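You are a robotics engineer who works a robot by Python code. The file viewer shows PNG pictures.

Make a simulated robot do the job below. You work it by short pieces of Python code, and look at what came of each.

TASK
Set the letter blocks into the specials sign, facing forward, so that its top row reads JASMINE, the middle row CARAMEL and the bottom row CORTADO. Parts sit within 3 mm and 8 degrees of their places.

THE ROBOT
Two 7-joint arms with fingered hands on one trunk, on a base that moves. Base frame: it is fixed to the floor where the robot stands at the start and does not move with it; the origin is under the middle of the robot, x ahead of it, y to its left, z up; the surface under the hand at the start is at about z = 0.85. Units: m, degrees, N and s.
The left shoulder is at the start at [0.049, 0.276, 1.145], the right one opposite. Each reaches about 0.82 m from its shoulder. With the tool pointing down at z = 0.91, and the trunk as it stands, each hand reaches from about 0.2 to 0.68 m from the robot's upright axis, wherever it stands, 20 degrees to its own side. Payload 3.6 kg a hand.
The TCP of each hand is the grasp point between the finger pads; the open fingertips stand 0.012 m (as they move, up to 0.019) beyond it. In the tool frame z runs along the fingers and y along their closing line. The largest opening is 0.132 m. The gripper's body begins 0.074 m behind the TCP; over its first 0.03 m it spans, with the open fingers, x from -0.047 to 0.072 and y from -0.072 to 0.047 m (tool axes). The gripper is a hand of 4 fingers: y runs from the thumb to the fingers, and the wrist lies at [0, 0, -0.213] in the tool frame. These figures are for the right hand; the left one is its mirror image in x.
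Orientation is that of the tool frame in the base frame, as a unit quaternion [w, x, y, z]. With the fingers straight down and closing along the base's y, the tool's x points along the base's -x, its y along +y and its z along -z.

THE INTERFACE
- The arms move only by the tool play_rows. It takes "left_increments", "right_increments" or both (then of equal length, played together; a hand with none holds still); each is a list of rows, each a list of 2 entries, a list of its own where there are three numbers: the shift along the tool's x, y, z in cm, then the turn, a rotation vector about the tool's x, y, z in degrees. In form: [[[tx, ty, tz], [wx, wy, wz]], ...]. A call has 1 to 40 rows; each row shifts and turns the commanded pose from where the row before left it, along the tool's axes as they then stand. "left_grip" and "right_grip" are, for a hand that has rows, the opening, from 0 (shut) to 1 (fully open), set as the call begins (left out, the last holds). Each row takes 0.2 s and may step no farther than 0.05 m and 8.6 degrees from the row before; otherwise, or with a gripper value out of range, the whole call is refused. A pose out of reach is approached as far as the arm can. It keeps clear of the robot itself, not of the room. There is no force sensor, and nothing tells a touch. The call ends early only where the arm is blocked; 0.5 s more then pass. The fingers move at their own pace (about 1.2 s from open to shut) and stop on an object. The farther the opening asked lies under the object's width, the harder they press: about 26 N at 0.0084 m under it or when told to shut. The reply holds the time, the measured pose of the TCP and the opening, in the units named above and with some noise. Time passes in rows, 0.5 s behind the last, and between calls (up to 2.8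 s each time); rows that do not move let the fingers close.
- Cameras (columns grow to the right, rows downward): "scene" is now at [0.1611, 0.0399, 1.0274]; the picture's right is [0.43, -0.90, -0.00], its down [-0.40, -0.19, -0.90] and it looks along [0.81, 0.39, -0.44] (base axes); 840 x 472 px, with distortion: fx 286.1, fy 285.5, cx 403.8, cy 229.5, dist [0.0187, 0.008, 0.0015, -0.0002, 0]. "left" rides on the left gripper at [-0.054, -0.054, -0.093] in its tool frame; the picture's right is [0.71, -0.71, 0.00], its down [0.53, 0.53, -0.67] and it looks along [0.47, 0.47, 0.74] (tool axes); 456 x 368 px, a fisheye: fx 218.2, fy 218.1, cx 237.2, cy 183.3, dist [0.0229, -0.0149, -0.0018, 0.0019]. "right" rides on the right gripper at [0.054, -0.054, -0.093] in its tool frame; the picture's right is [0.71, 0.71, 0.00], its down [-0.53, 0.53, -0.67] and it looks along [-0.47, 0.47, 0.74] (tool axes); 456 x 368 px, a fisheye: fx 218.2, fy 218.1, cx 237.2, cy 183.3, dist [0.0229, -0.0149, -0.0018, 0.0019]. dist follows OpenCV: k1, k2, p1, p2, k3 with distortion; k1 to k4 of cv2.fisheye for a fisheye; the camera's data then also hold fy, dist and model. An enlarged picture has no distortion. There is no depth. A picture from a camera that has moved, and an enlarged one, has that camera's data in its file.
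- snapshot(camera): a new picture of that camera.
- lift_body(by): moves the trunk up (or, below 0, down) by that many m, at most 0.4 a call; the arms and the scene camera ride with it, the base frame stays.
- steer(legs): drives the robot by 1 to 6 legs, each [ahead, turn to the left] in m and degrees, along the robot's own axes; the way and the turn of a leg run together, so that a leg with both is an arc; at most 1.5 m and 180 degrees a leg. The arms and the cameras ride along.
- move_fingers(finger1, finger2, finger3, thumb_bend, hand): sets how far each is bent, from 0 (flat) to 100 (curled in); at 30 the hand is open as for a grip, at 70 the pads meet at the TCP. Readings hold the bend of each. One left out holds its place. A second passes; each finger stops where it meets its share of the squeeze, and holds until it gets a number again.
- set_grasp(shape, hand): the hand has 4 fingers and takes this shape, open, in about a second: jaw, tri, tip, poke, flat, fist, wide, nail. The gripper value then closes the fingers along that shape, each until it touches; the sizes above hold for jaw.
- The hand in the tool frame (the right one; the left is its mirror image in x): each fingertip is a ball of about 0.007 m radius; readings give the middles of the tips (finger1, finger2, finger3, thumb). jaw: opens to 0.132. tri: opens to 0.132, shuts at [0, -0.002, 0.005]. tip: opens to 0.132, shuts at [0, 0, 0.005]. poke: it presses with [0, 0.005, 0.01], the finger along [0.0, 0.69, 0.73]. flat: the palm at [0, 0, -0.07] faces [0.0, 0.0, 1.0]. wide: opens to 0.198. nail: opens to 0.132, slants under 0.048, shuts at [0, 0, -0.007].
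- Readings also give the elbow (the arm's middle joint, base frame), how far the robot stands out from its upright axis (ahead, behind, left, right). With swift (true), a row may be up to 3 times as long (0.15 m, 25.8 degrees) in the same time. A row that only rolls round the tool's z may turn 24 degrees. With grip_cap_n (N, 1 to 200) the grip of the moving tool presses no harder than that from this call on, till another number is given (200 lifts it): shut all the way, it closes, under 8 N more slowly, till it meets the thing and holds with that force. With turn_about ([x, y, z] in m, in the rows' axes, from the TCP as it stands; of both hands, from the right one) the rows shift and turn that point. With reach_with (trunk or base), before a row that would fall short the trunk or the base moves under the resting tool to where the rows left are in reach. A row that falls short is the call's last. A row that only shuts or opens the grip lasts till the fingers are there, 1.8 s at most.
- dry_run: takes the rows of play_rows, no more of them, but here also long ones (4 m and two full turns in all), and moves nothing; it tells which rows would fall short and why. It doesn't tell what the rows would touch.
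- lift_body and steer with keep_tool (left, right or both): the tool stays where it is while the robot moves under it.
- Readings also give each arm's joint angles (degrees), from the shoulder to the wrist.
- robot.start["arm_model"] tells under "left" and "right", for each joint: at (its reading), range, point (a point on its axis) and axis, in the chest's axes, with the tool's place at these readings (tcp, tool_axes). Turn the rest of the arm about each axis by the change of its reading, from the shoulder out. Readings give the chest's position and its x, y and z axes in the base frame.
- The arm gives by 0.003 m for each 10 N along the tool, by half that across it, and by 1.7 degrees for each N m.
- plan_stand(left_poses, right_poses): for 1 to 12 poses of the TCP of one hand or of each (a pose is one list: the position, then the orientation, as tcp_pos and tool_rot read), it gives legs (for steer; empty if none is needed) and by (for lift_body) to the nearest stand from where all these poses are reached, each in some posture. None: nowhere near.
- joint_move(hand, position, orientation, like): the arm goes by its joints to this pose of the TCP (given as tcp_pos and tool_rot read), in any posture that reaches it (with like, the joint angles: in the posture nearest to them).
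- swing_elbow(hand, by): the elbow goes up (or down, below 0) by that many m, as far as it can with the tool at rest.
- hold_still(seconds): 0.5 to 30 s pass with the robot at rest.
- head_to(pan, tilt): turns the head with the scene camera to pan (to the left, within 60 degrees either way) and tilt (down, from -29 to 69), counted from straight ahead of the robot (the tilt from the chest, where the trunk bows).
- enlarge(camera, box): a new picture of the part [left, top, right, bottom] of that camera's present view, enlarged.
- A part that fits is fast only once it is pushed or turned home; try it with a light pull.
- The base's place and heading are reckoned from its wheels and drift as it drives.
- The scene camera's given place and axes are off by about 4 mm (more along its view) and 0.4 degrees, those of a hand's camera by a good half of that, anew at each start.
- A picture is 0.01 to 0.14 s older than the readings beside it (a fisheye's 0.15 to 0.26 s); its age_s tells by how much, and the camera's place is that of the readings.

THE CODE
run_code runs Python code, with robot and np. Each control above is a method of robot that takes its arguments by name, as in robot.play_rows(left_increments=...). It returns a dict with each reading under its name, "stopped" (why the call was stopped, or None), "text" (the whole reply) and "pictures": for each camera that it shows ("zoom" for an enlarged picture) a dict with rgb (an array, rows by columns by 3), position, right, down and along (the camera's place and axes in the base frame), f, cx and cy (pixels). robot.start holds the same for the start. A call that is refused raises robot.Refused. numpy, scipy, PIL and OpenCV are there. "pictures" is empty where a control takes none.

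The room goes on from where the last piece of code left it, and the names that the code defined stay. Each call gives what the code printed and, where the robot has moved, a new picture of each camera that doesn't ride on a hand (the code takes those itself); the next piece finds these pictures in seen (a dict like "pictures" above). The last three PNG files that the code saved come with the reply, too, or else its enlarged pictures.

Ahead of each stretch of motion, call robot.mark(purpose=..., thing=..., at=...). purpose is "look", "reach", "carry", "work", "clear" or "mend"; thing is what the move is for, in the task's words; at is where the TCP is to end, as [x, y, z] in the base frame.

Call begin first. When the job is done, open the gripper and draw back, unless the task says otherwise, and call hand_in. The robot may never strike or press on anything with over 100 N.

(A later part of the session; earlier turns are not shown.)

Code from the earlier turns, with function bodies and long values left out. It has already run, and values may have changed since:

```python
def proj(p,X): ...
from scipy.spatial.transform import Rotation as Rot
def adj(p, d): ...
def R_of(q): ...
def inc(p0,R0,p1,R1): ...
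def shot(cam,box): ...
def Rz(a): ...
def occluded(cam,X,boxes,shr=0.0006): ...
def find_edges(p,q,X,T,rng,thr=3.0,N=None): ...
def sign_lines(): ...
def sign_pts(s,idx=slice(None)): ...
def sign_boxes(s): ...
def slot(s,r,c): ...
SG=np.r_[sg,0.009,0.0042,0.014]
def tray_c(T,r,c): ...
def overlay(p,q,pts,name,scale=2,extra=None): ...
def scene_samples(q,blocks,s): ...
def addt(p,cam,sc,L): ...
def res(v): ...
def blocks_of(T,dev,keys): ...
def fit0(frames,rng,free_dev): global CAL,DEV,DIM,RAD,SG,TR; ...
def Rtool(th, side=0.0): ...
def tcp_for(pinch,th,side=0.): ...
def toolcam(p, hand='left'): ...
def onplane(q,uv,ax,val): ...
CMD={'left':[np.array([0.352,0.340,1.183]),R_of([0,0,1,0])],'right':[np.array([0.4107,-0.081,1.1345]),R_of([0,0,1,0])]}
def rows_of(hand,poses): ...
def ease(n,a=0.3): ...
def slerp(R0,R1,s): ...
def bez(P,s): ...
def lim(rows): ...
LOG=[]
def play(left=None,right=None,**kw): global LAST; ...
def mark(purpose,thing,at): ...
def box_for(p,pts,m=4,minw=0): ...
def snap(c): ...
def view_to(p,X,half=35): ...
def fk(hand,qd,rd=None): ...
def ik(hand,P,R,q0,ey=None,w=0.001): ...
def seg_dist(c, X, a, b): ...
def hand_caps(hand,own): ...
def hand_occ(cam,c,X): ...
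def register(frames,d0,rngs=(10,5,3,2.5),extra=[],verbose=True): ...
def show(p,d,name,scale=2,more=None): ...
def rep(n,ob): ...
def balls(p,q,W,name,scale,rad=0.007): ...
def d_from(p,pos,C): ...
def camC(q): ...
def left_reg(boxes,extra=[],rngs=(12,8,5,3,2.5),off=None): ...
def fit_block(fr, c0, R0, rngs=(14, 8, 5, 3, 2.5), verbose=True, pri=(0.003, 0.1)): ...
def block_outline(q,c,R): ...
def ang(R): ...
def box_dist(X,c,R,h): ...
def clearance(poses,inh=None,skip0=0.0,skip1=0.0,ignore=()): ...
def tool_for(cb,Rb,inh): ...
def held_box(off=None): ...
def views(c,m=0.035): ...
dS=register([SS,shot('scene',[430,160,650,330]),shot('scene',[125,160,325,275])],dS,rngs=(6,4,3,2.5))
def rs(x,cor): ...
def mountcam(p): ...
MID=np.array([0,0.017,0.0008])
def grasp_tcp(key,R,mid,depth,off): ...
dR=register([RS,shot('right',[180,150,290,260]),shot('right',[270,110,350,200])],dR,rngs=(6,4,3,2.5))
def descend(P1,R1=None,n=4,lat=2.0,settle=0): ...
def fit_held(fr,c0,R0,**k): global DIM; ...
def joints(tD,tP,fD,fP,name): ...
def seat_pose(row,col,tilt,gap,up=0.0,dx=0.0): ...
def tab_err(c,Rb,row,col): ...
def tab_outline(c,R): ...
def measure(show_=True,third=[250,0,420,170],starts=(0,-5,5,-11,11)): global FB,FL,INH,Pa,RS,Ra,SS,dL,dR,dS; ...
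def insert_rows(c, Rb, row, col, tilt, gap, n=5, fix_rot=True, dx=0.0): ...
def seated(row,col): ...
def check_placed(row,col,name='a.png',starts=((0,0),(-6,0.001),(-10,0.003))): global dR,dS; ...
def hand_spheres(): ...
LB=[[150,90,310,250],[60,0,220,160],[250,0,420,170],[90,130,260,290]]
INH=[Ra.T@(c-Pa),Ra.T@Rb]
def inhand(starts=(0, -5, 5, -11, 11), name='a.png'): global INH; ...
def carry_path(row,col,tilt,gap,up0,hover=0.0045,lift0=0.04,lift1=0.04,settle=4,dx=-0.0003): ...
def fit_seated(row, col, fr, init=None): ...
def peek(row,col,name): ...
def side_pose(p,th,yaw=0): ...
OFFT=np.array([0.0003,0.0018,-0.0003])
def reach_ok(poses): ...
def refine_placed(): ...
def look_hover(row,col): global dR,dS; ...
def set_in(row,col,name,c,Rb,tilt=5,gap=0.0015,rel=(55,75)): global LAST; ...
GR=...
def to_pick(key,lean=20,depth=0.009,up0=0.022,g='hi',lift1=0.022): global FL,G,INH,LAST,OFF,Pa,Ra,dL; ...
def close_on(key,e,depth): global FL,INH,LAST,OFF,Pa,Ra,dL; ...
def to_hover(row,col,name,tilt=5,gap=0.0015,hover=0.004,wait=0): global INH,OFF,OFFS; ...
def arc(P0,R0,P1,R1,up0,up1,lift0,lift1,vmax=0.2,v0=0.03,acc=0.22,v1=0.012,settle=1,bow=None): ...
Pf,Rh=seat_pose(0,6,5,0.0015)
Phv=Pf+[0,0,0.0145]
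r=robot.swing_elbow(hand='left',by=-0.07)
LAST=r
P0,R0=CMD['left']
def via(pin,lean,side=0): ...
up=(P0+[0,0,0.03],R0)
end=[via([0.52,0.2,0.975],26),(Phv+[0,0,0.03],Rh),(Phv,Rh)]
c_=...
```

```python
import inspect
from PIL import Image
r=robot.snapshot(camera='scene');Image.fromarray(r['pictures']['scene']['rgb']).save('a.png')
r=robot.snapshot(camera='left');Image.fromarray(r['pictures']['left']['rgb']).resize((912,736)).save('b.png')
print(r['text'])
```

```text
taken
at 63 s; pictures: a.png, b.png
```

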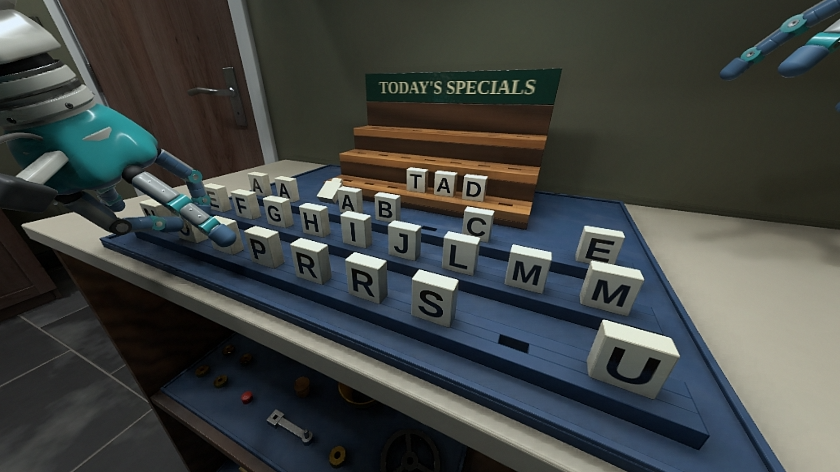

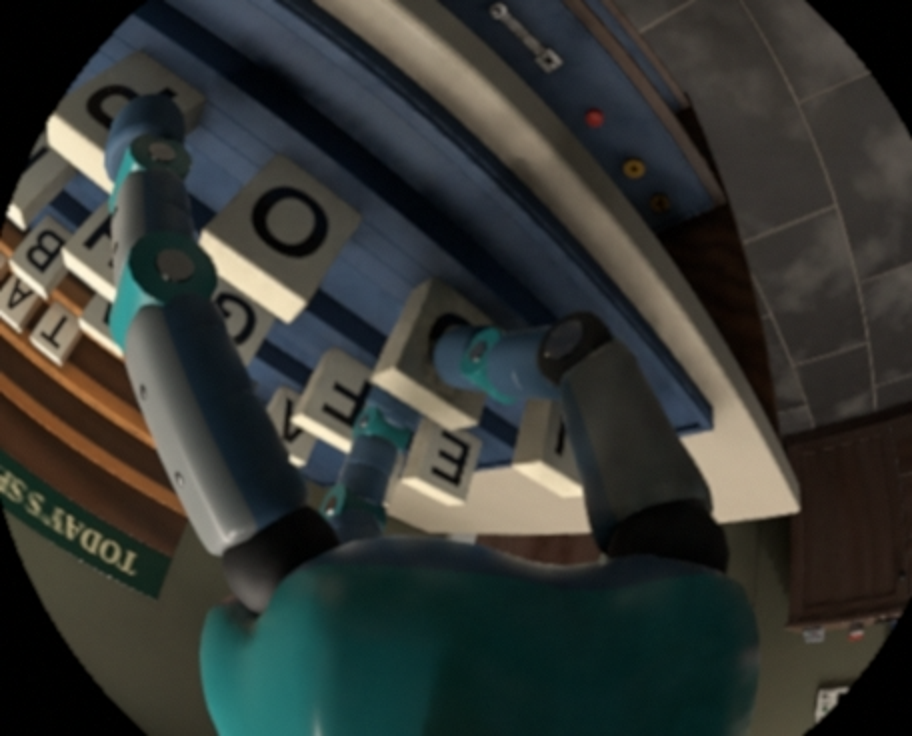

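```python
def sidebump(path,smax,u0,u1,u2,P0=None,skip=0.02):
    # adds a side lean about the pinch point, rising from u0 to u1 and gone at u2 (fractions of way length)
    P0=CMD['left'][0] if P0 is None else P0
    pts=np.array([P0]+[p for p,_ in path]);s=np.cumsum(np.linalg.norm(np.diff(pts,axis=0),axis=1));u=s/s[-1];out=[]
    sm=lambda t:(lambda x:x*x*(3-2*x))(np.clip(t,0,1))
    for (p,R),x in zip(path,u):
        a=smax*(sm((x-u0)/(u1-u0))-sm((x-u1)/(u2-u1)));Q=Rot.from_euler('x',-a,degrees=True).as_matrix()
        pin=p+R@MID;out.append((pin-Q@R@MID,Q@R))
    return out
y=slot(SG,0,6)[1];OFFS=np.array([0.0003+(y-0.1)*0.005,0.0009+(y-0.1)*0.006,0.0]);print(OFFS)
Pf,Rh=seat_pose(0,6,5,0.0015);Phv=Pf+[-0.0003,0,0.012-0.0015+0.0045]-OFFS
print(Pf,Phv)
res=[]
for smax in (0,8,12,16):
  for bx,by in ((0,0),(0.0,0.08),(0.04,0.12),(0.06,0.16)):
    bow=np.array([[bx,by,0],[0,0,0]])
    path=arc(*CMD['left'],Phv,Rh,0.026,0.008,0.045,0.05,v0=0.025,acc=0.2,settle=4,bow=bow)
    path=sidebump(path,smax,0.06,0.3,0.85)
    ok,d=reach_ok(path+[(Pf-OFFS,Rh)])
    print(smax,bx,by,len(path),ok,d[:110] if not ok else clearance(path,INH,0.023,0.012),np.round(lim(rows_of('left',path)),1))
```

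```text
[0.0002 0.0007 0.    ]
[0.5523 0.0708 0.9031] [0.5518 0.07   0.9181]
0 0 0 21 False left hand would fall short: row 9, 10, 11, 12, 13, 14, 15, 16, 22 (row 9: joint 1, 2 at its end (1 is at the s [3.9 0.9]
0 0.0 0.08 21 False left hand would fall short: row 9, 10, 11, 12, 13, 14, 15, 16, 22 (row 9: joint 1, 2 at its end (1 is at the s [4.  0.9]
0 0.04 0.12 22 False left hand would fall short: row 9, 10, 11, 12, 13, 14, 15, 16, 17, 23 (row 9: joint 1, 2 at its end (1 is at t [3.8 0.8]
0 0.06 0.16 22 False left hand would fall short: row 10, 11, 12, 13, 14, 15, 16, 17, 23 (row 10: joint 1, 2 at its end (1 is at the [3.8 0.8]
8 0 0 21 False left hand would fall short: row 9, 10, 11, 12, 13, 14, 15, 16, 22 (row 9: joint 1, 2 at its end (1 is at the s [3.9 3.7]
8 0.0 0.08 21 False left hand would fall short: row 9, 10, 11, 12, 13, 14, 15, 16, 22 (row 9: joint 1, 2 at its end (1 is at the s [4.  3.7]
8 0.04 0.12 22 False left hand would fall short: row 10, 11, 12, 13, 14, 15, 16, 17, 23 (row 10: joint 1, 2 at its end (1 is at the [3.8 3.7]
8 0.06 0.16 22 False left hand would fall short: row 10, 11, 12, 13, 14, 15, 16, 17, 23 (row 10: joint 1, 2 at its end (1 is at the [3.8 3.6]
12 0 0 21 False left hand would fall short: row 9, 10, 11, 12, 13, 14, 15, 16, 22 (row 9: joint 1, 2 at its end (1 is at the s [3.9 5.5]
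12 0.0 0.08 21 False left hand would fall short: row 9, 10, 11, 12, 13, 14, 15, 16, 22 (row 9: joint 1, 2 at its end (1 is at the s [4.  5.5]
12 0.04 0.12 22 False left hand would fall short: row 10, 11, 12, 13, 14, 15, 16, 17, 23 (row 10: joint 1, 2 at its end (1 is at the [3.8 5.5]
12 0.06 0.16 22 False left hand would fall short: row 10, 11, 12, 13, 14, 15, 16, 17, 23 (row 10: joint 1, 2 at its end (1 is at the [3.9 5.4]
16 0 0 21 False left hand would fall short: row 9, 10, 11, 12, 13, 14, 15, 16, 22 (row 9: joint 1, 2 at its end (1 is at the s [3.9 7.3]
16 0.0 0.08 21 False left hand would fall short: row 9, 10, 11, 12, 13, 14, 15, 16, 22 (row 9: joint 1, 2 at its end (1 is at the s [4.  7.3]
16 0.04 0.12 22 False left hand would fall short: row 10, 11, 12, 13, 14, 15, 16, 17, 23 (row 10: joint 1, 2 at its end (1 is at the [3.8 7.3]
16 0.06 0.16 22 False left hand would fall short: row 10, 11, 12, 13, 14, 15, 16, 17, 23 (row 10: joint 1, 2 at its end (1 is at the [3.9 7.2]
at 63 s; pictures: scene
```

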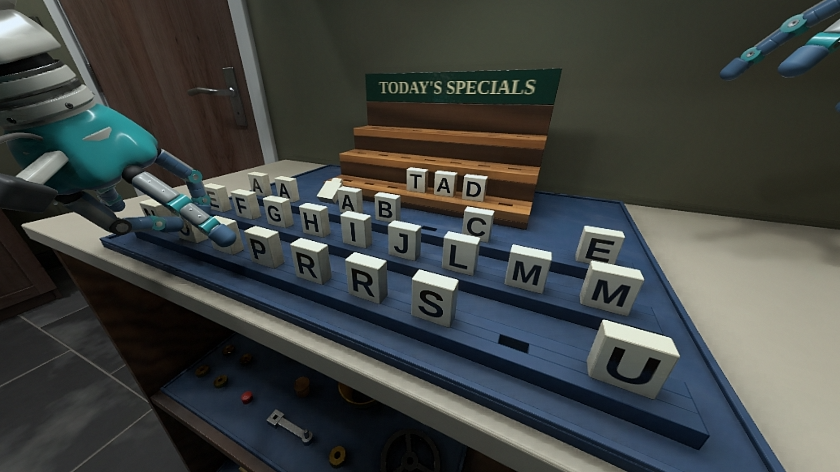

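```python
from scipy.interpolate import CubicSpline, PchipInterpolator
def wpath(ways,vmax=0.2,v0=0.025,acc=0.2,v1=0.012,wmax=30,settle=4,up0=0.026,up1=0.008):
    # ways: TCP poses from start to end; straight up up0 at first, straight down up1 at last; smooth between
    z=np.array([0,0,1.]);(P0,R0),(P1,R1)=ways[0],ways[-1]
    W=[(P0+z*up0,R0)]+list(ways[1:-1])+[(P1+z*up1,R1)]
    pin=np.array([p+R@MID for p,R in W]);rv=np.array([Rot.from_matrix(R@R0.T).as_rotvec() for p,R in W])
    t=np.r_[0,np.cumsum(np.linalg.norm(np.diff(pin,axis=0),axis=1))]
    cs=CubicSpline(t,pin,bc_type=((1,z*0.9),(1,-z*0.9)));rs=CubicSpline(t,rv,bc_type='clamped')
    tt=np.linspace(0,t[-1],300);Q=[Rot.from_rotvec(v).as_matrix()@R0 for v in rs(tt)]
    D=[P0+z*up0*a for a in np.linspace(0,1,20)[:-1]]+[p-R@MID for p,R in zip(cs(tt),Q)]+[P1+z*up1*a for a in np.linspace(1,0,20)[1:]]
    Q=[R0]*19+Q+[R1]*19;D=np.array(D)
    ds=np.linalg.norm(np.diff(D,axis=0),axis=1)+1e-9;s=np.r_[0,np.cumsum(ds)];L=s[-1]
    da=np.array([np.degrees(np.linalg.norm(Rot.from_matrix(b@a.T).as_rotvec())) for a,b in zip(Q,Q[1:])])
    v=np.minimum(vmax,np.minimum(np.sqrt(v0**2+2*acc*s),np.sqrt(v1**2+2*acc*0.7*np.maximum(L-s,0))))
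    dt=np.maximum(ds/((v[1:]+v[:-1])/2),da/wmax);T=np.r_[0,np.cumsum(dt)];n=int(np.ceil(T[-1]/0.2))
    ii=np.interp(np.arange(1,n+1)/n*T[-1],T,np.arange(len(T)));out=[]
    for x in ii:
        i=min(int(x),len(D)-2);f=x-i;out.append((D[i]+(D[i+1]-D[i])*f,slerp(Q[i],Q[i+1],f)))
    out[-1]=(np.array(P1,float),R1)
    return out+[out[-1]]*settle
P0,R0=CMD['left']
for name,vs in dict(a=[via([0.34,0.39,0.955],20,12),via([0.42,0.34,0.96],20,15),via([0.52,0.2,0.975],26)],
   b=[via([0.35,0.39,0.955],20,12),via([0.43,0.34,0.965],20,15),via([0.52,0.2,0.975],24,3)],
   c=[via([0.36,0.39,0.96],19,10),via([0.44,0.33,0.97],19,12),via([0.53,0.2,0.975],24,3)],
   d=[via([0.36,0.39,0.96],17,8),via([0.45,0.33,0.97],17,8),via([0.53,0.2,0.975],24,2)],
   e=[via([0.36,0.39,0.96],20,15),via([0.44,0.33,0.97],20,20),via([0.53,0.2,0.975],24,8)]).items():
    path=wpath([(P0,R0)]+vs+[(Phv,Rh)])
    ok,d=reach_ok(path+[(Pf-OFFS,Rh)])
    print(name,len(path),ok,d[:200] if not ok else clearance(path,INH,0.023,0.012),np.round(lim(rows_of('left',path)),1))
```

```text
a 23 True {'hand': (0.0165, ('sign', 1), 17), 'block': (0.0051, ('s', 0, 5), 15)} [4. 6.]
b 23 True {'hand': (0.0161, ('sign', 1), 17), 'block': (0.0051, ('s', 0, 5), 15)} [3.9 5.8]
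c 22 False left hand would fall short: row 10, 11, 12, 13, 14, 15, 16, 17, 23 (row 10: joint 1, 2 at its end (1 is at the shoulder); short by 0.031 m and 2.0 degrees; another posture of the arm reaches the last  [4. 6.]
d 22 False left hand would fall short: row 10, 11, 12, 13, 14, 15, 16, 17, 23 (row 10: joint 1, 2 at its end (1 is at the shoulder); short by 0.04 m and 2.0 degrees; another posture of the arm reaches the last p [3.9 5.9]
e 23 True {'hand': (0.0164, ('sign', 1), 17), 'block': (0.004, ('s', 0, 5), 15)} [4. 6.]
at 63 s; pictures: scene
```

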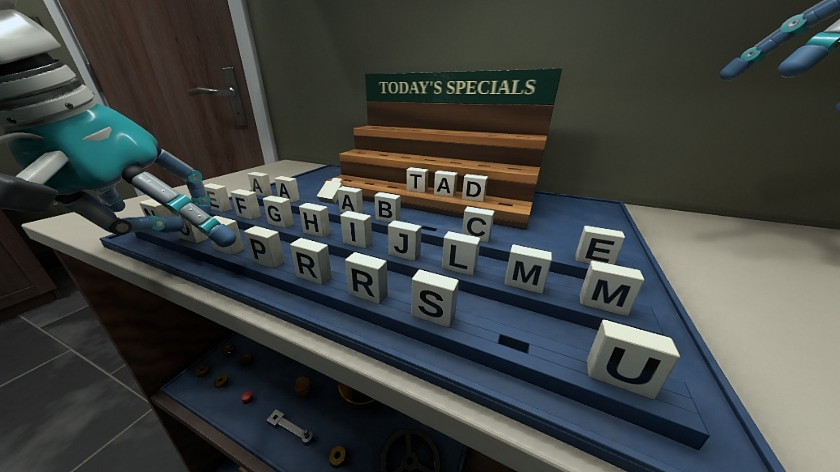

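```python
print(Phv+Rh@MID)
for name,vs in dict(a=[via([0.34,0.39,0.958],20,12),via([0.42,0.34,0.968],20,15),via([0.51,0.2,0.98],25,4),via([0.556,0.095,0.962],26.5)],
   b=[via([0.34,0.39,0.958],20,13),via([0.42,0.34,0.968],20,18),via([0.51,0.2,0.98],25,6),via([0.556,0.095,0.962],26.5)],
   c=[via([0.34,0.39,0.955],20,12),via([0.42,0.34,0.96],20,15),via([0.51,0.2,0.98],25,3),via([0.556,0.095,0.962],26.5)],
   ).items():
    path=wpath([(P0,R0)]+vs+[(Phv,Rh)])
    ok,d=reach_ok(path+[(Pf-OFFS,Rh)])
    print(name,len(path),ok,d[:200] if not ok else clearance(path,INH,0.023,0.012),np.round(lim(rows_of('left',path)),1))
    if name=='b':
        for p,R in path: print((p+R@MID).round(4))
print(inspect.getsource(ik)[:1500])
```

```text
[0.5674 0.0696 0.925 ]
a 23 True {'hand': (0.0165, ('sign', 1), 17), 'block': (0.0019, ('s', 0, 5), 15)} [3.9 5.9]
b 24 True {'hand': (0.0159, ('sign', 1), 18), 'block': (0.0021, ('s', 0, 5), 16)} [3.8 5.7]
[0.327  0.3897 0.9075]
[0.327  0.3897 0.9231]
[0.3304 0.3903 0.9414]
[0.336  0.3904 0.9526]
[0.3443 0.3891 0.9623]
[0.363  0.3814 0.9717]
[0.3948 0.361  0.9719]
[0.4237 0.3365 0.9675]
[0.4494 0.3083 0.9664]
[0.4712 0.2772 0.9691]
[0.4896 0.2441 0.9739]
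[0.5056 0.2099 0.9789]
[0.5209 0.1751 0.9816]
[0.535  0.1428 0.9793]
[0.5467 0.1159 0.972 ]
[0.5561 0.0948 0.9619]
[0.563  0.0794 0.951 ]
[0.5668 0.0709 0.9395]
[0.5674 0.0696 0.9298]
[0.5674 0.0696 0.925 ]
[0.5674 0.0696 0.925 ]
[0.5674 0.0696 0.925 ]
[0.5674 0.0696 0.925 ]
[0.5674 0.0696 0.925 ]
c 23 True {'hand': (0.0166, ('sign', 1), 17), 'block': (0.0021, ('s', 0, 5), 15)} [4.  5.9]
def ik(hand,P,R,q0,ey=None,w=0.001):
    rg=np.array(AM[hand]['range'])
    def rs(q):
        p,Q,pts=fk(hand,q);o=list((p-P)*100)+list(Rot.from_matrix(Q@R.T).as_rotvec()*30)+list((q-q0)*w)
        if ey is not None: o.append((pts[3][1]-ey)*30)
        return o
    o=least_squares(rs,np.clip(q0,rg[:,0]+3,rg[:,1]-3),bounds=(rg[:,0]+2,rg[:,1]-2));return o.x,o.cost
at 63 s; pictures: scene
```

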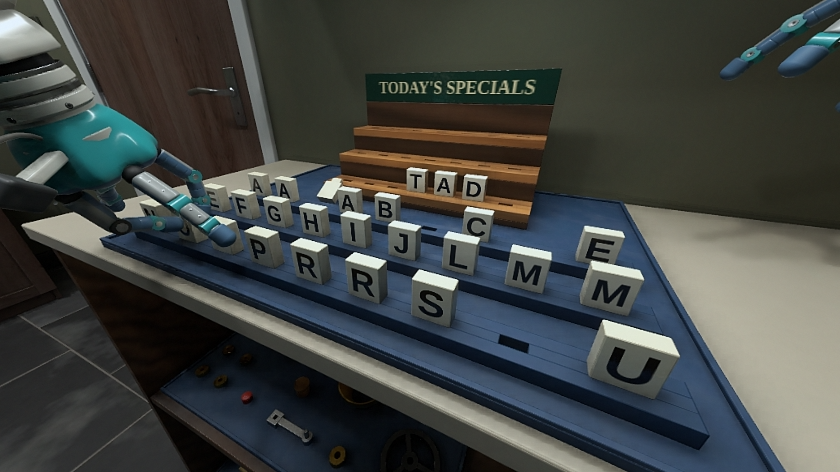

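```python
vs=[via([0.34,0.39,0.958],20,13),via([0.42,0.34,0.968],20,17),via([0.505,0.2,0.98],25,5),via([0.556,0.083,0.965],26.5)]
path=wpath([(P0,R0)]+vs+[(Phv,Rh)])
ok,d=reach_ok(path+[(Pf-OFFS,Rh)]);cl=clearance(path,INH,0.023,0.012)
print(len(path),ok,d,cl,np.round(lim(rows_of('left',path)),1))
if ok and cl['block'][0]>0.006:
    INH=[INH[0]-[0,0.0007,0],INH[1]] if 0 else INH
    mark('carry','letter block O',Pf)
    r=play(path);print(r['left_joints'] if 'left_joints' in r else [k for k in r]);OFF=OFFS.copy()
    if not r['stopped']:
        c,Rb,dis=look_hover(0,6);print(dis)
```

```text
24 True every row is in reach {'hand': (0.0162, ('sign', 1), 18), 'block': (0.0098, ('s', 0, 5), 16)} [3.8 5.8]
left t 68.4 stopped None read-cmd mm [2.3 0.6 2.3] deg [-0.14  0.03 -0.03]
['stopped', 'text', 'clock', 'left_tcp_pos', 'left_tool_rot', 'left_opening', 'left_shape', 'left_bend', 'left_fingertips', 'left_joint angles', 'left_elbow', 'right_tcp_pos', 'right_tool_rot', 'right_opening', 'right_shape', 'right_bend', 'right_fingertips', 'right_joint angles', 'right_elbow', "left joints allow a turn about the tool's z of", 'trunk travel left (down, up)', 'robot x, y, heading', 'stands out', 'chest position', 'chest axes', 'head pan, tilt', 'pictures']
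 inhand n 57 [ 1.21 13.72  8.66] phi 24.8 ang [-0.  -1.7 -1.5] change [ 0.04 -0.7  -0.06]
 bend [5.0, 56.0, 5.0, 80.0]
 seated (0, 5) [-0.6  0.1  0.2] [0. 0. 1.] 106
 reg left n 115 med 0.21 in 0.85 d [ 1.9 -1.  -1.4 -4.  -0.7 -7.7]
 actual-cmd mm [1.42 2.15 0.64] deg [ 0.06 -0.42 -0.04]
 block fit [('left', 67, 62, 0.32), ('right', 64, 56, 0.28), ('scene', 54, 20, 1.0)]
 left only 55 [ 0.3  0.2 -0.2] [ 0.2 -2.6 -1.9] | block [0.5692 0.0728 0.9174] ang [-0.4 -0.8 -0.3] in hand [ 1.03 13.59  8.37] phi 26.2 change [-0.18 -0.14 -0.29]
 tab tip rel slot [-1.57  1.1   5.11] outside only [-1.59  1.03  5.55] 116
0.0005019385841940564
at 68 s; pictures: scene, a.png
```

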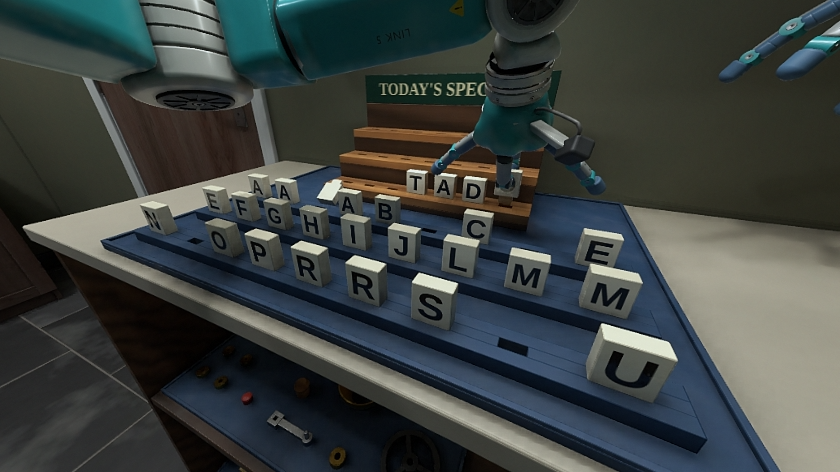

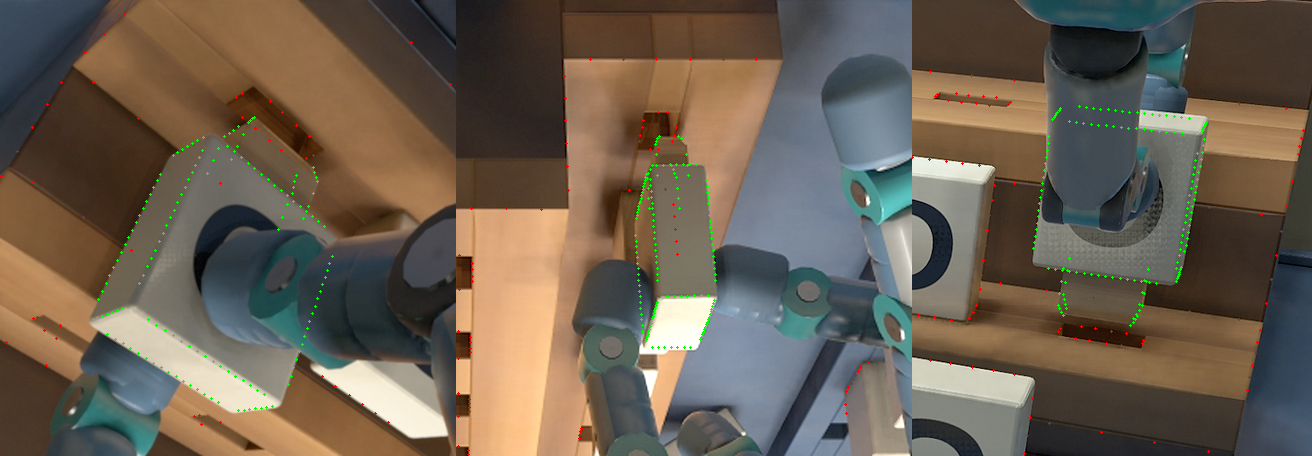

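```python
print(r['left_joint angles'],r['left_elbow'],r['chest position'],r['chest axes'],r['right_elbow'],r['right_tcp_pos'])
print(LOG[-2][2]['chest position'],LOG[-2][2]['chest axes'],LOG[-2][2]['left_joint angles'])
c,Rb,dis=look_hover(0,6);print(dis)
```

```text
[73.7, 29.1, -58.9, 92.1, -128.6, 90.8, -111.0] [0.3478, 0.3383, 1.0694] [0.0097, 0.0004, 1.1242] [[0.9993, 0.0001, -0.0387], [-0.0001, 1.0, 0.0], [0.0387, 0.0, 0.9993]] [0.3561, -0.3456, 1.1392] [0.6175, -0.1869, 1.0314]
[0.0083, -0.0004, 1.1212] [[0.9992, -0.0001, -0.0393], [0.0001, 1.0, -0.0001], [0.0393, 0.0001, 0.9992]] [-15.7, 101.9, 4.8, 143.9, -111.0, 60.9, -121.6]
 inhand n 55 [ 1.21 13.72  8.66] phi 24.8 ang [-0.  -1.7 -1.5] change [0.18 0.14 0.29]
 bend [5.0, 56.0, 5.0, 80.0]
 reg left n 114 med 0.2 in 0.89 d [ 1.9 -1.1 -1.4 -4.5 -1.  -7.8]
 actual-cmd mm [1.44 2.15 0.6 ] deg [ 0.07 -0.45 -0.04]
 block fit [('left', 67, 61, 0.31), ('right', 63, 53, 0.24), ('scene', 53, 20, 1.02)]
 left only 54 [ 0.3  0.2 -0.2] [ 0.2 -2.6 -1.9] | block [0.5692 0.0728 0.9174] ang [-0.4 -0.8 -0.3] in hand [ 1.03 13.57  8.36] phi 26.2 change [-0.18 -0.15 -0.3 ]
 tab tip rel slot [-1.56  1.1   5.08] outside only [-1.58  1.03  5.55] 116
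0.0005252813996646807
at 68 s; pictures: a.png
```

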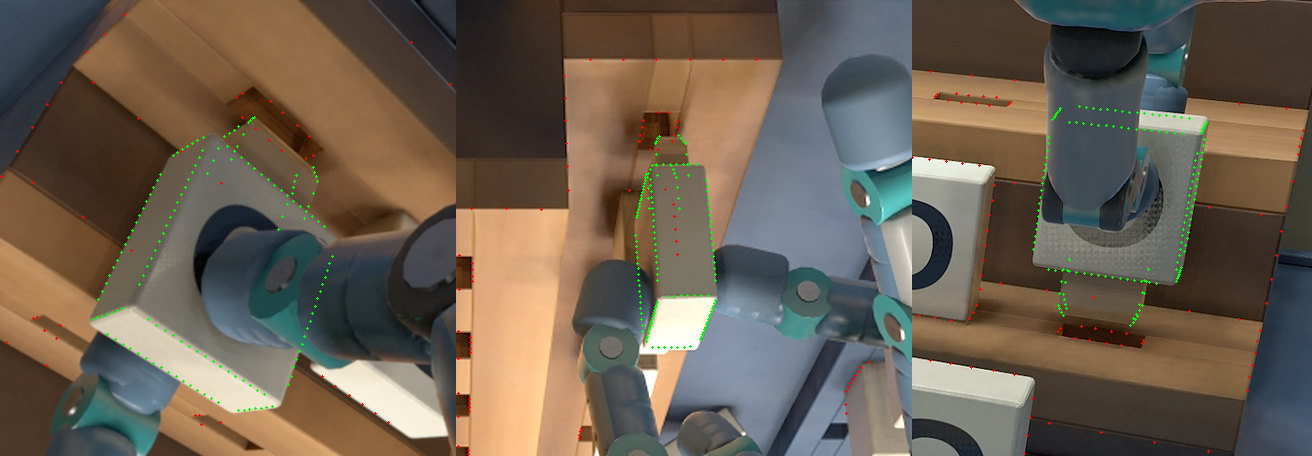

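```python
set_in(0,6,'letter block O',c,Rb,tilt=2,gap=0.0012)
```

```text
left t 69.8 stopped None read-cmd mm [1.1 1.  0.5] deg [-0.29 -0.11  0.11]
 in slot [-2.3 -0.4  1.7] [-0.7 -6.1  0.4] 40
 open 70.8 [5.0, 55.0, 5.0, 73.0]
 placed (0, 6) off mm [-1.  -0.3  0.4] ang [ 0.1 -1.7  0.4] n 101
at 71 s; pictures: scene, b.png
```

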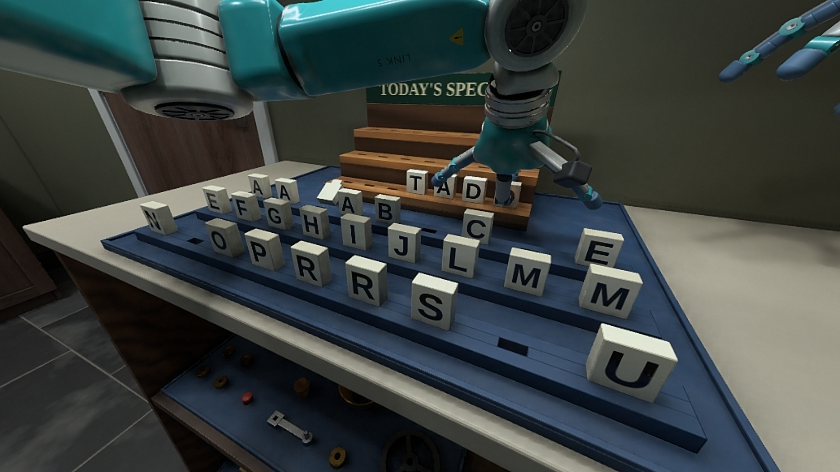

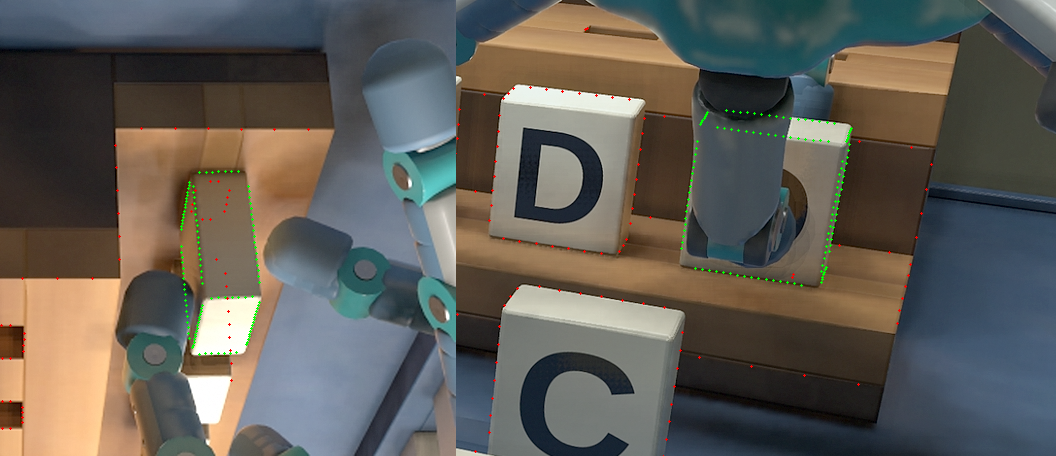

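```python
print(LAST['trunk travel left (down, up)'],LAST['stands out'],LAST['left_joint angles'],LAST['left_elbow'])
sh=np.array([0.049,0.276,1.143])
for key in [(0,2),(0,4),(0,5),(0,6),(0,0),(1,0),(1,4),(1,5),(1,6)]:
    o=[]
    for g,lean in (('hi',20),('hi',17),('hi',15),('hi',12),('lo',12),('lo',10),('lo',8)):
        R=Rtool(lean);Pg=grasp_tcp(key,R,GR[g]['mid'],0.009,OFFT)
        o.append(min(np.linalg.norm(Pg+[0,0,z]-R[:,2]*0.213-sh) for z in (0,0.015,0.03,0.05)).round(3))
    print(key,o)
```

```text
[-0.4, 0.276] [0.678, 0.253, 0.401, 0.42] [72.4, 28.5, -60.9, 92.2, -131.4, 89.2, -109.3] [0.3422, 0.3366, 1.0596]
(0, 2) [np.float64(0.196), np.float64(0.206), np.float64(0.212), np.float64(0.223), np.float64(0.227), np.float64(0.234), np.float64(0.241)]
(0, 4) [np.float64(0.198), np.float64(0.208), np.float64(0.214), np.float64(0.225), np.float64(0.229), np.float64(0.236), np.float64(0.243)]
(0, 5) [np.float64(0.224), np.float64(0.233), np.float64(0.239), np.float64(0.248), np.float64(0.252), np.float64(0.259), np.float64(0.265)]
(0, 6) [np.float64(0.262), np.float64(0.27), np.float64(0.275), np.float64(0.283), np.float64(0.286), np.float64(0.292), np.float64(0.298)]
(0, 0) [np.float64(0.257), np.float64(0.265), np.float64(0.27), np.float64(0.279), np.float64(0.282), np.float64(0.288), np.float64(0.294)]
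(1, 0) [np.float64(0.315), np.float64(0.323), np.float64(0.329), np.float64(0.338), np.float64(0.342), np.float64(0.348), np.float64(0.355)]
(1, 4) [np.float64(0.268), np.float64(0.278), np.float64(0.285), np.float64(0.295), np.float64(0.3), np.float64(0.307), np.float64(0.314)]
(1, 5) [np.float64(0.288), np.float64(0.298), np.float64(0.304), np.float64(0.314), np.float64(0.318), np.float64(0.325), np.float64(0.332)]
(1, 6) [np.float64(0.319), np.float64(0.327), np.float64(0.333), np.float64(0.342), np.float64(0.346), np.float64(0.352), np.float64(0.358)]
at 71 s; pictures: none, as the robot has not moved
```

```python
print(LB)
def shifted(ps,h): return [(p-[0,0,h],R) for p,R in ps]
P0,R0=CMD['left']
INH0=[np.array([0.0012,0.0138,0.0087]),Rtool(22).T@Rz(SG[3])]
def trip(key,row,col,h,lean=20):
    R=Rtool(lean);Pg=grasp_tcp(key,R,MID,0.009,OFFT);Ph=Pg+[0,0,0.026]
    Rb=Rz(SG[3])@Rot.from_rotvec([0,np.radians(-4),0]).as_matrix();Pf,Rf=tool_for(slot(SG,row,col)+Rb[:,2]*0.02,Rb,INH0)
    a=arc(P0+[0,0,0.03],R0,Ph,R,0.0,0.005,0.018,0.022,settle=0)[2::3]+[(Ph,R),(Pg,R)]
    b=arc(Pg,R,Pf+[0,0,0.015],Rf,0.026,0.008,0.04,0.04,settle=0)[1::2]+[(Pf,Rf)]
    return reach_ok([(P0+[0,0,0.03],R0)]+shifted([(P0+[0,0,0.03],R0)]+a+b,h))
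for h in (0.11,0.13,0.16):
    for key,row,col in [((0,4),0,2),((0,2),0,1),((0,5),1,2),((0,0),2,5),((0,6),2,2),((2,8),2,6),((1,0),1,5),((2,0),2,1),((1,8),1,4)]:
        print(h,key,trip(key,row,col,h))
```

```text
[[150, 90, 310, 250], [60, 0, 220, 160], [250, 0, 420, 170], [90, 130, 260, 290]]
0.11 (0, 4) (True, 'every row is in reach')
0.11 (0, 2) (True, 'every row is in reach')
0.11 (0, 5) (True, 'every row is in reach')
0.11 (0, 0) (True, 'every row is in reach')
0.11 (0, 6) (True, 'every row is in reach')
0.11 (2, 8) (True, 'every row is in reach')
0.11 (1, 0) (True, 'every row is in reach')
0.11 (2, 0) (True, 'every row is in reach')
0.11 (1, 8) (True, 'every row is in reach')
0.13 (0, 4) (True, 'every row is in reach')
0.13 (0, 2) (True, 'every row is in reach')
0.13 (0, 5) (True, 'every row is in reach')
0.13 (0, 0) (True, 'every row is in reach')
0.13 (0, 6) (True, 'every row is in reach')
0.13 (2, 8) (True, 'every row is in reach')
0.13 (1, 0) (True, 'every row is in reach')
0.13 (2, 0) (True, 'every row is in reach')
0.13 (1, 8) (True, 'every row is in reach')
0.16 (0, 4) (True, 'every row is in reach')
0.16 (0, 2) (True, 'every row is in reach')
0.16 (0, 5) (True, 'every row is in reach')
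0.16 (0, 0) (True, 'every row is in reach')
0.16 (0, 6) (True, 'every row is in reach')
0.16 (2, 8) (True, 'every row is in reach')
0.16 (1, 0) (True, 'every row is in reach')
0.16 (2, 0) (True, 'every row is in reach')
0.16 (1, 8) (True, 'every row is in reach')
at 71 s; pictures: scene
```

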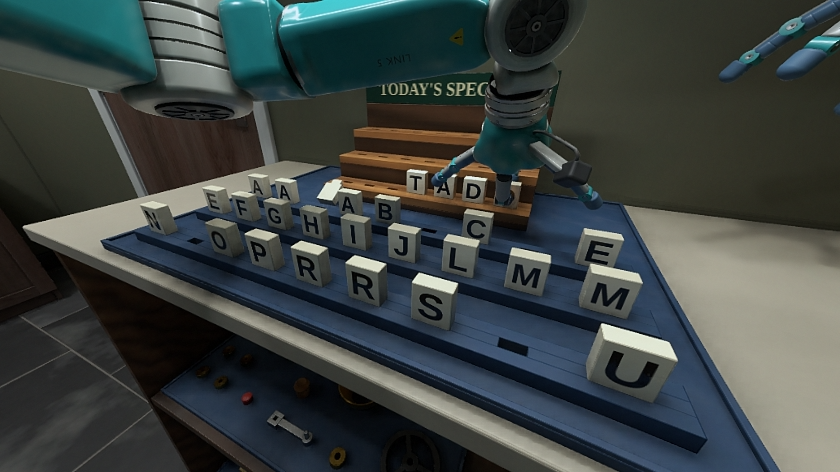

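```python
def quat(R): q=Rot.from_matrix(R).as_quat();return [float(q[3]),*map(float,q[:3])]
R=Rtool(20);ps=[]
for key in [(0,4),(0,2)]:
    Pg=grasp_tcp(key,R,MID,0.009,OFFT);ps+=[[*map(float,Pg),*quat(R)],[*map(float,Pg+[0,0,0.03]),*quat(R)]]
try: print(robot.plan_stand(left_poses=ps)['text'])
except Exception as e: print(e)
print(robot.dry_run(left_increments=rows_of('left',[(P0+[0,0,0.04],R0),(Pg+[0,0,0.03],R)]))['text'])
print(robot.start['text'][:3000])
for k in ('right_joint angles','right_elbow','chest position','chest axes'): print(k,LAST[k])
```

```text
legs: [[-0.075, 0.0]]
by: 0.0
left hand would fall short: row 2 (row 2: joint 4, 6 at its end (1 is at the shoulder); short by 0.073 m and 2.0 degrees; the last pose is in reach with the trunk moved by 0.05 m; with reach_with the robot looks for a place from which the rows are in reach)
left fingertips at the last pose, as now bent (base frame): [[0.307, 0.234, 0.934], [0.342, 0.331, 0.929], [0.309, 0.428, 0.933], [0.312, 0.331, 0.922]]
clock: 0.0
left_tcp_pos: [0.3526, 0.3402, 1.1818]
left_tool_rot: [-0.001, -0.001, 1.0, 0.0]
left_opening: 0.1319
left_shape: jaw
left_bend: [30.0, 30.0, 30.0, 30.0]
left_fingertips: [[-0.0738, -0.0003, 0.0058], [0.0001, 0.0736, 0.0055], [0.0731, -0.0003, 0.0058], [0.0001, -0.0726, 0.0046]]
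left_joint angles: [99.2, 85.7, -54.2, 108.3, -58.3, 115.2, -35.2]
left_elbow: [0.184, 0.5323, 1.2608]
right_tcp_pos: [0.4111, -0.0828, 1.1343]
right_tool_rot: [0.0, 0.0, 1.0, 0.0]
right_opening: 0.1316
right_shape: jaw
right_bend: [30.0, 30.0, 30.0, 30.0]
right_fingertips: [[0.071, 0.0003, 0.0052], [-0.0003, 0.0718, 0.0048], [-0.0721, 0.0004, 0.0047], [-0.0004, -0.0734, 0.0054]]
right_joint angles: [99.0, 36.1, -49.4, 92.3, 103.9, -115.1, -7.7]
right_elbow: [0.3472, -0.3363, 1.219]
trunk travel left (down, up): [-0.4, 0.276]
robot x, y, heading: [-0.0011, 0.0015, -0.3]
stands out: [0.491, 0.254, 0.6, 0.402]
chest position: [0.0093, -0.0004, 1.1228]
chest axes: [[0.9992, 0.0, -0.0389], [0.0, 1.0, 0.0], [0.0389, 0.0, 0.9992]]
head pan, tilt: [25.4, 26.0]
right_joint angles [83.4, 32.5, -36.0, 46.5, 80.6, -102.9, -106.3]
right_elbow [0.3561, -0.3456, 1.1392]
chest position [0.0097, 0.0004, 1.1242]
chest axes [[0.9993, 0.0001, -0.0386], [-0.0001, 1.0, 0.0], [0.0386, 0.0, 0.9993]]
at 71 s; pictures: scene
```

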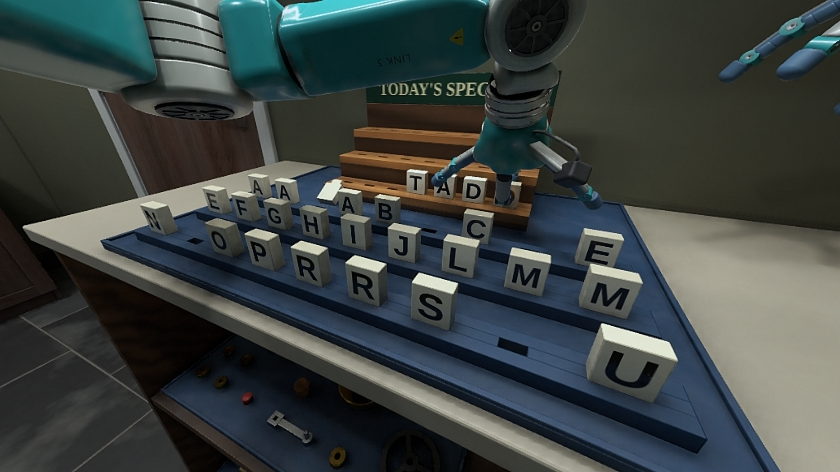

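```python
P0,R0=CMD['left']
ps=[(P0+np.array(d),R0) for d in ([0,0,0.007],[0,0,0.02],[-0.006,0.003,0.035],[-0.02,0.012,0.045],[-0.03,0.018,0.048])]
print(clearance(ps,None,0.02,0),reach_ok(ps))
mark('clear','letter block O',ps[-1][0])
r=play(ps);assert not r['stopped']
mark('reach','letter block R',grasp_tcp((0,4),Rtool(20),MID,0.009,OFFT))
r=robot.lift_body(by=0.10,keep_tool='left');LAST=r
print(r['text'])
print((np.array(r['left_tcp_pos'])-CMD['left'][0])*1000,Rot.from_matrix(R_of(r['left_tool_rot'])@CMD['left'][1].T).as_rotvec(degrees=True))
```

```text
{'hand': (0.0043, ('s', 0, 6), 1), 'block': (1, None)} (True, 'every row is in reach')
left t 72.1 stopped None read-cmd mm [0.9 1.2 2. ] deg [-0.2  -0.01  0.05]
clock: 74.2
left_tcp_pos: [0.5244, 0.0873, 0.9491]
left_tool_rot: [0.17, 0.693, 0.68, 0.169]
left_opening: 0.0828
left_shape: fingers
left_bend: [5.0, 55.0, 5.0, 73.0]
left_fingertips: [[-0.0975, 0.0002, -0.011], [0.0, 0.0315, 0.0049], [0.097, -0.0005, -0.011], [0.0001, -0.0006, 0.0011]]
left_joint angles: [64.4, 30.5, -64.1, 97.7, -136.4, 86.6, -106.3]
left_elbow: [0.3264, 0.3574, 1.1264]
right_tcp_pos: [0.6173, -0.1859, 1.1285]
right_tool_rot: [0.067, -0.377, 0.909, 0.162]
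right_opening: 0.1316
right_shape: jaw
right_bend: [30.0, 30.0, 30.0, 30.0]
right_fingertips: [[0.071, 0.0003, 0.0052], [-0.0003, 0.0718, 0.0048], [-0.0721, 0.0004, 0.0047], [-0.0004, -0.0734, 0.0054]]
right_joint angles: [81.0, 26.3, -22.1, 42.0, 65.9, -107.6, -110.3]
right_elbow: [0.354, -0.3202, 1.2274]
trunk travel left (down, up): [-0.5, 0.176]
robot x, y, heading: [-0.0011, 0.0015, -0.3]
stands out: [0.679, 0.253, 0.422, 0.394]
chest position: [0.0049, 0.0004, 1.2232]
chest axes: [[0.9999, 0.0001, -0.0113], [-0.0001, 1.0, 0.0], [0.0113, 0.0, 0.9999]]
head pan, tilt: [25.4, 26.0]
[ 1.4641  0.5689 -0.4841] [-0.2346 -0.0102  0.2092]
at 74 s; pictures: scene
```

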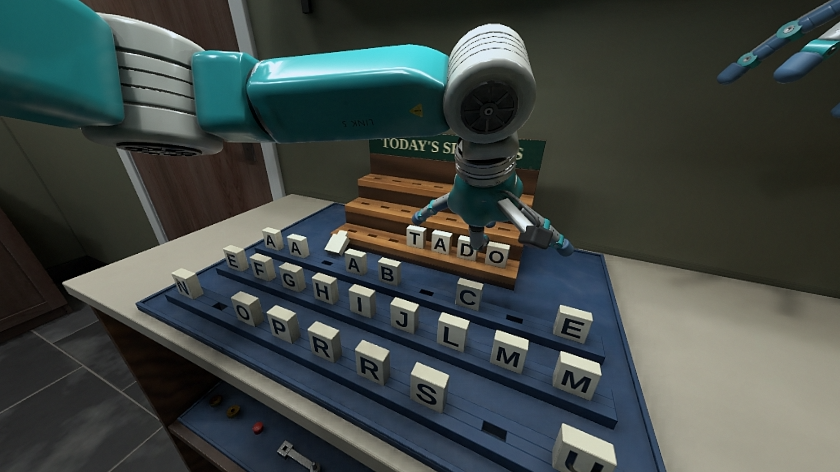

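```python
print(dS*1000,dR*1000)
PR,PSc=snap('right'),snap('scene')
pts=np.array([slot(SG,r_,c_) for r_ in range(3) for c_ in (0,6)])
print(proj(adj(PR,dR),pts).round(0),proj(adj(PSc,dS),pts).round(0))
Image.fromarray(PR['rgb']).resize((912,736)).save('a.png')
```

```text
[-0.4642 -5.5693 -5.6372 -5.4598  3.5857  1.1187] [-1.7048  0.1789  3.6152  2.0665  0.0825  3.869 ]
[[251. 191.]
 [259. 135.]
 [235. 203.]
 [235. 150.]
 [218. 215.]
 [208. 166.]] [[352. 231.]
 [495. 264.]
 [365. 203.]
 [504. 229.]
 [377. 178.]
 [512. 197.]]
at 74 s; pictures: a.png
```

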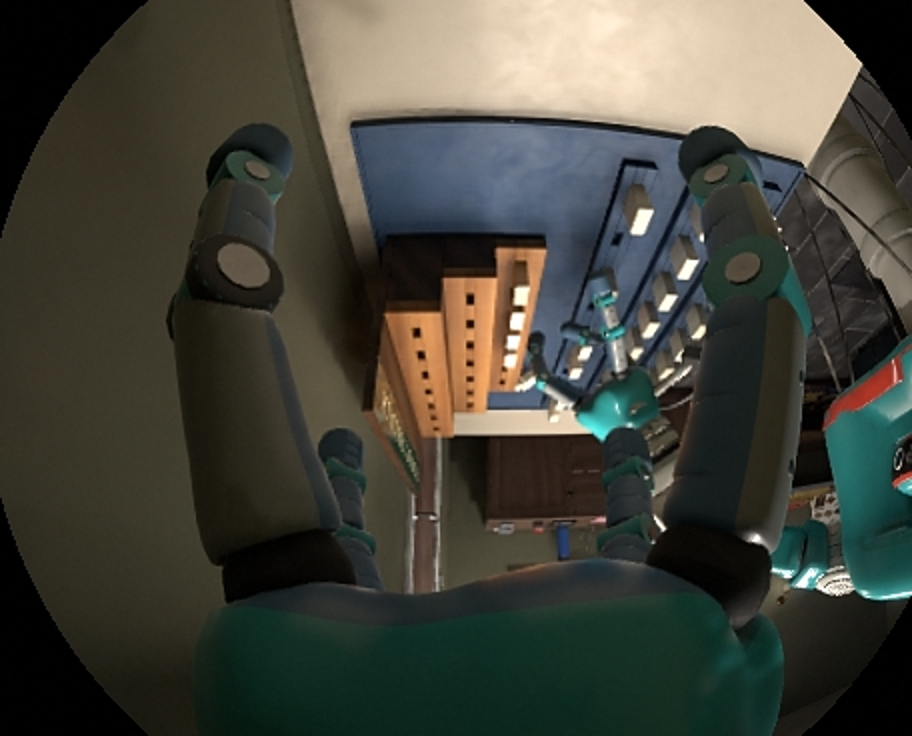

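```python
SB=[[330,150,550,290],[420,260,640,430],[160,220,380,380]];RB=[185,112,290,222]
fs=[shot('scene',b) for b in SB];fr=shot('right',RB)
dS=register(fs,dS,rngs=(10,6,4,3,2.5));dR=register([fr],dR,rngs=(10,6,4,3,2.5))
show(fs[0],dS,'a.png',1.5);show(fr,dR,'b.png',1.5)
src=inspect.getsource(look_hover).replace("[shot('scene',[330,100,560,230]),shot('scene',[430,160,650,330]),shot('scene',[125,160,325,275])]","[shot('scene',b) for b in SB]").replace("[180,150,290,260]","RB")
src2=inspect.getsource(check_placed).replace("shot('scene',[430,160,650,330]),shot('scene',[125,160,325,275])","shot('scene',SB[1]),shot('scene',SB[2])").replace("[180,150,290,260]","RB")
src3=inspect.getsource(measure).replace("shot('scene',[430,160,650,330]),shot('scene',[125,160,325,275])","shot('scene',SB[1]),shot('scene',SB[2])").replace("[180,150,290,260]","RB")
SRC={'look_hover':src,'check_placed':src2,'measure':src3}
for s_ in SRC.values(): exec(s_,globals())
refine_placed()
```

```text
reg scene n 1317 med 0.15 in 0.91 d [-0.6 -5.6 -5.7 -4.8  3.9  0.5]
Traceback (most recent call last):
  File "code85", line 3, in <module>
    dS=register(fs,dS,rngs=(10,6,4,3,2.5));dR=register([fr],dR,rngs=(10,6,4,3,2.5))
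                                              ~~~~~~~~^^^^^^^^^^^^^^^^^^^^^^^^^^^^^
  File "code27", line 38, in register
    d=least_squares(res,d,x_scale=0.001,max_nfev=25).x
      ~~~~~~~~~~~~~^^^^^^^^^^^^^^^^^^^^^^^^^^^^^^^^^
  File "code27", line 37, in res
    r=raw(d)/sc;return np.r_[np.sign(r)*np.sqrt(np.log1p(r*r)),(d-d0)/np.array([.002,.002,.002,.005,.005,.005])]
      ~~~^^^
  File "code27", line 35, in raw
    def raw(d): return np.concatenate([((proj(adj(p,d),X)-e)*n).sum(1) for p,X,e,n in D if len(X)])
                       ~~~~~~~~~~~~~~^^^^^^^^^^^^^^^^^^^^^^^^^^^^^^^^^^^^^^^^^^^^^^^^^^^^^^^^^^^^^^
ValueError: need at least one array to concatenate
at 74 s; pictures: 665_zoom.png, 666_zoom.png, 667_zoom.png
```

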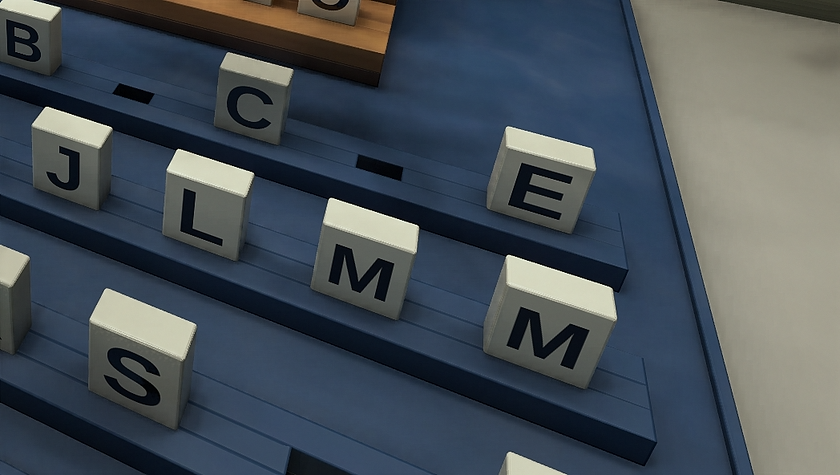

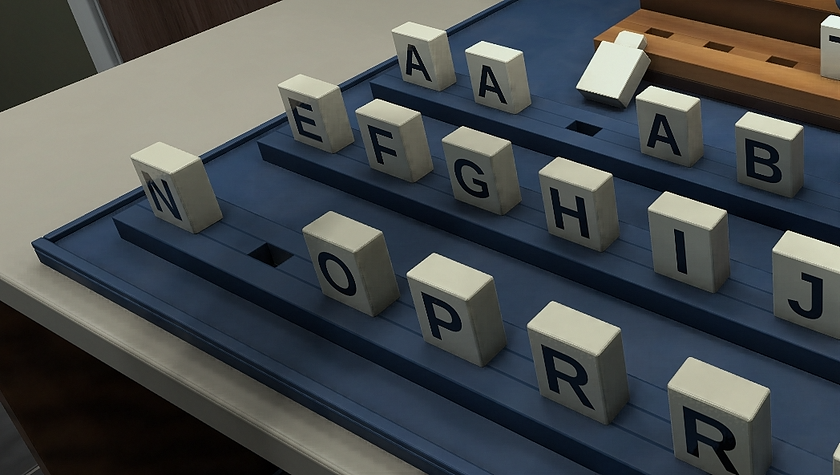

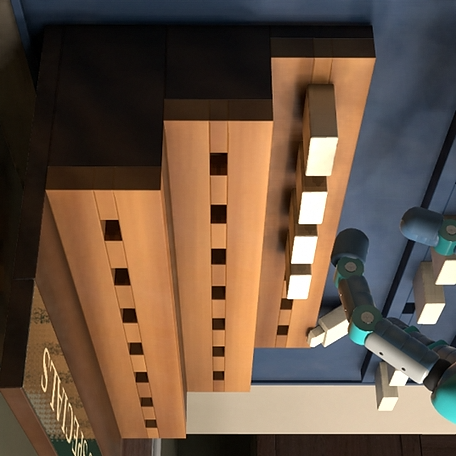

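```python
CMD['right']=[np.array(LAST['right_tcp_pos']),R_of(LAST['right_tool_rot'])]
dR=register([fr],dR,rngs=(10,6,4,3,2.5))
show(fs[0],dS,'a.png',1.5);show(fr,dR,'b.png',1.5)
src=inspect.getsource(look_hover).replace("[shot('scene',[330,100,560,230]),shot('scene',[430,160,650,330]),shot('scene',[125,160,325,275])]","[shot('scene',b) for b in SB]").replace("[180,150,290,260]","RB")
src2=inspect.getsource(check_placed).replace("shot('scene',[430,160,650,330]),shot('scene',[125,160,325,275])","shot('scene',SB[1]),shot('scene',SB[2])").replace("[180,150,290,260]","RB")
src3=inspect.getsource(measure).replace("shot('scene',[430,160,650,330]),shot('scene',[125,160,325,275])","shot('scene',SB[1]),shot('scene',SB[2])").replace("[180,150,290,260]","RB")
SRC={'look_hover':src,'check_placed':src2,'measure':src3}
for s_ in SRC.values(): exec(s_,globals())
refine_placed()
```

```text
 reg right n 445 med 0.26 in 0.88 d [-1.3  0.9  3.3  3.5 -2.4  3.9]
 seated (0, 6) [-0.4 -0.3  0.1] [0.1 0.3 0.3] 159
at 74 s; pictures: a.png, b.png
```

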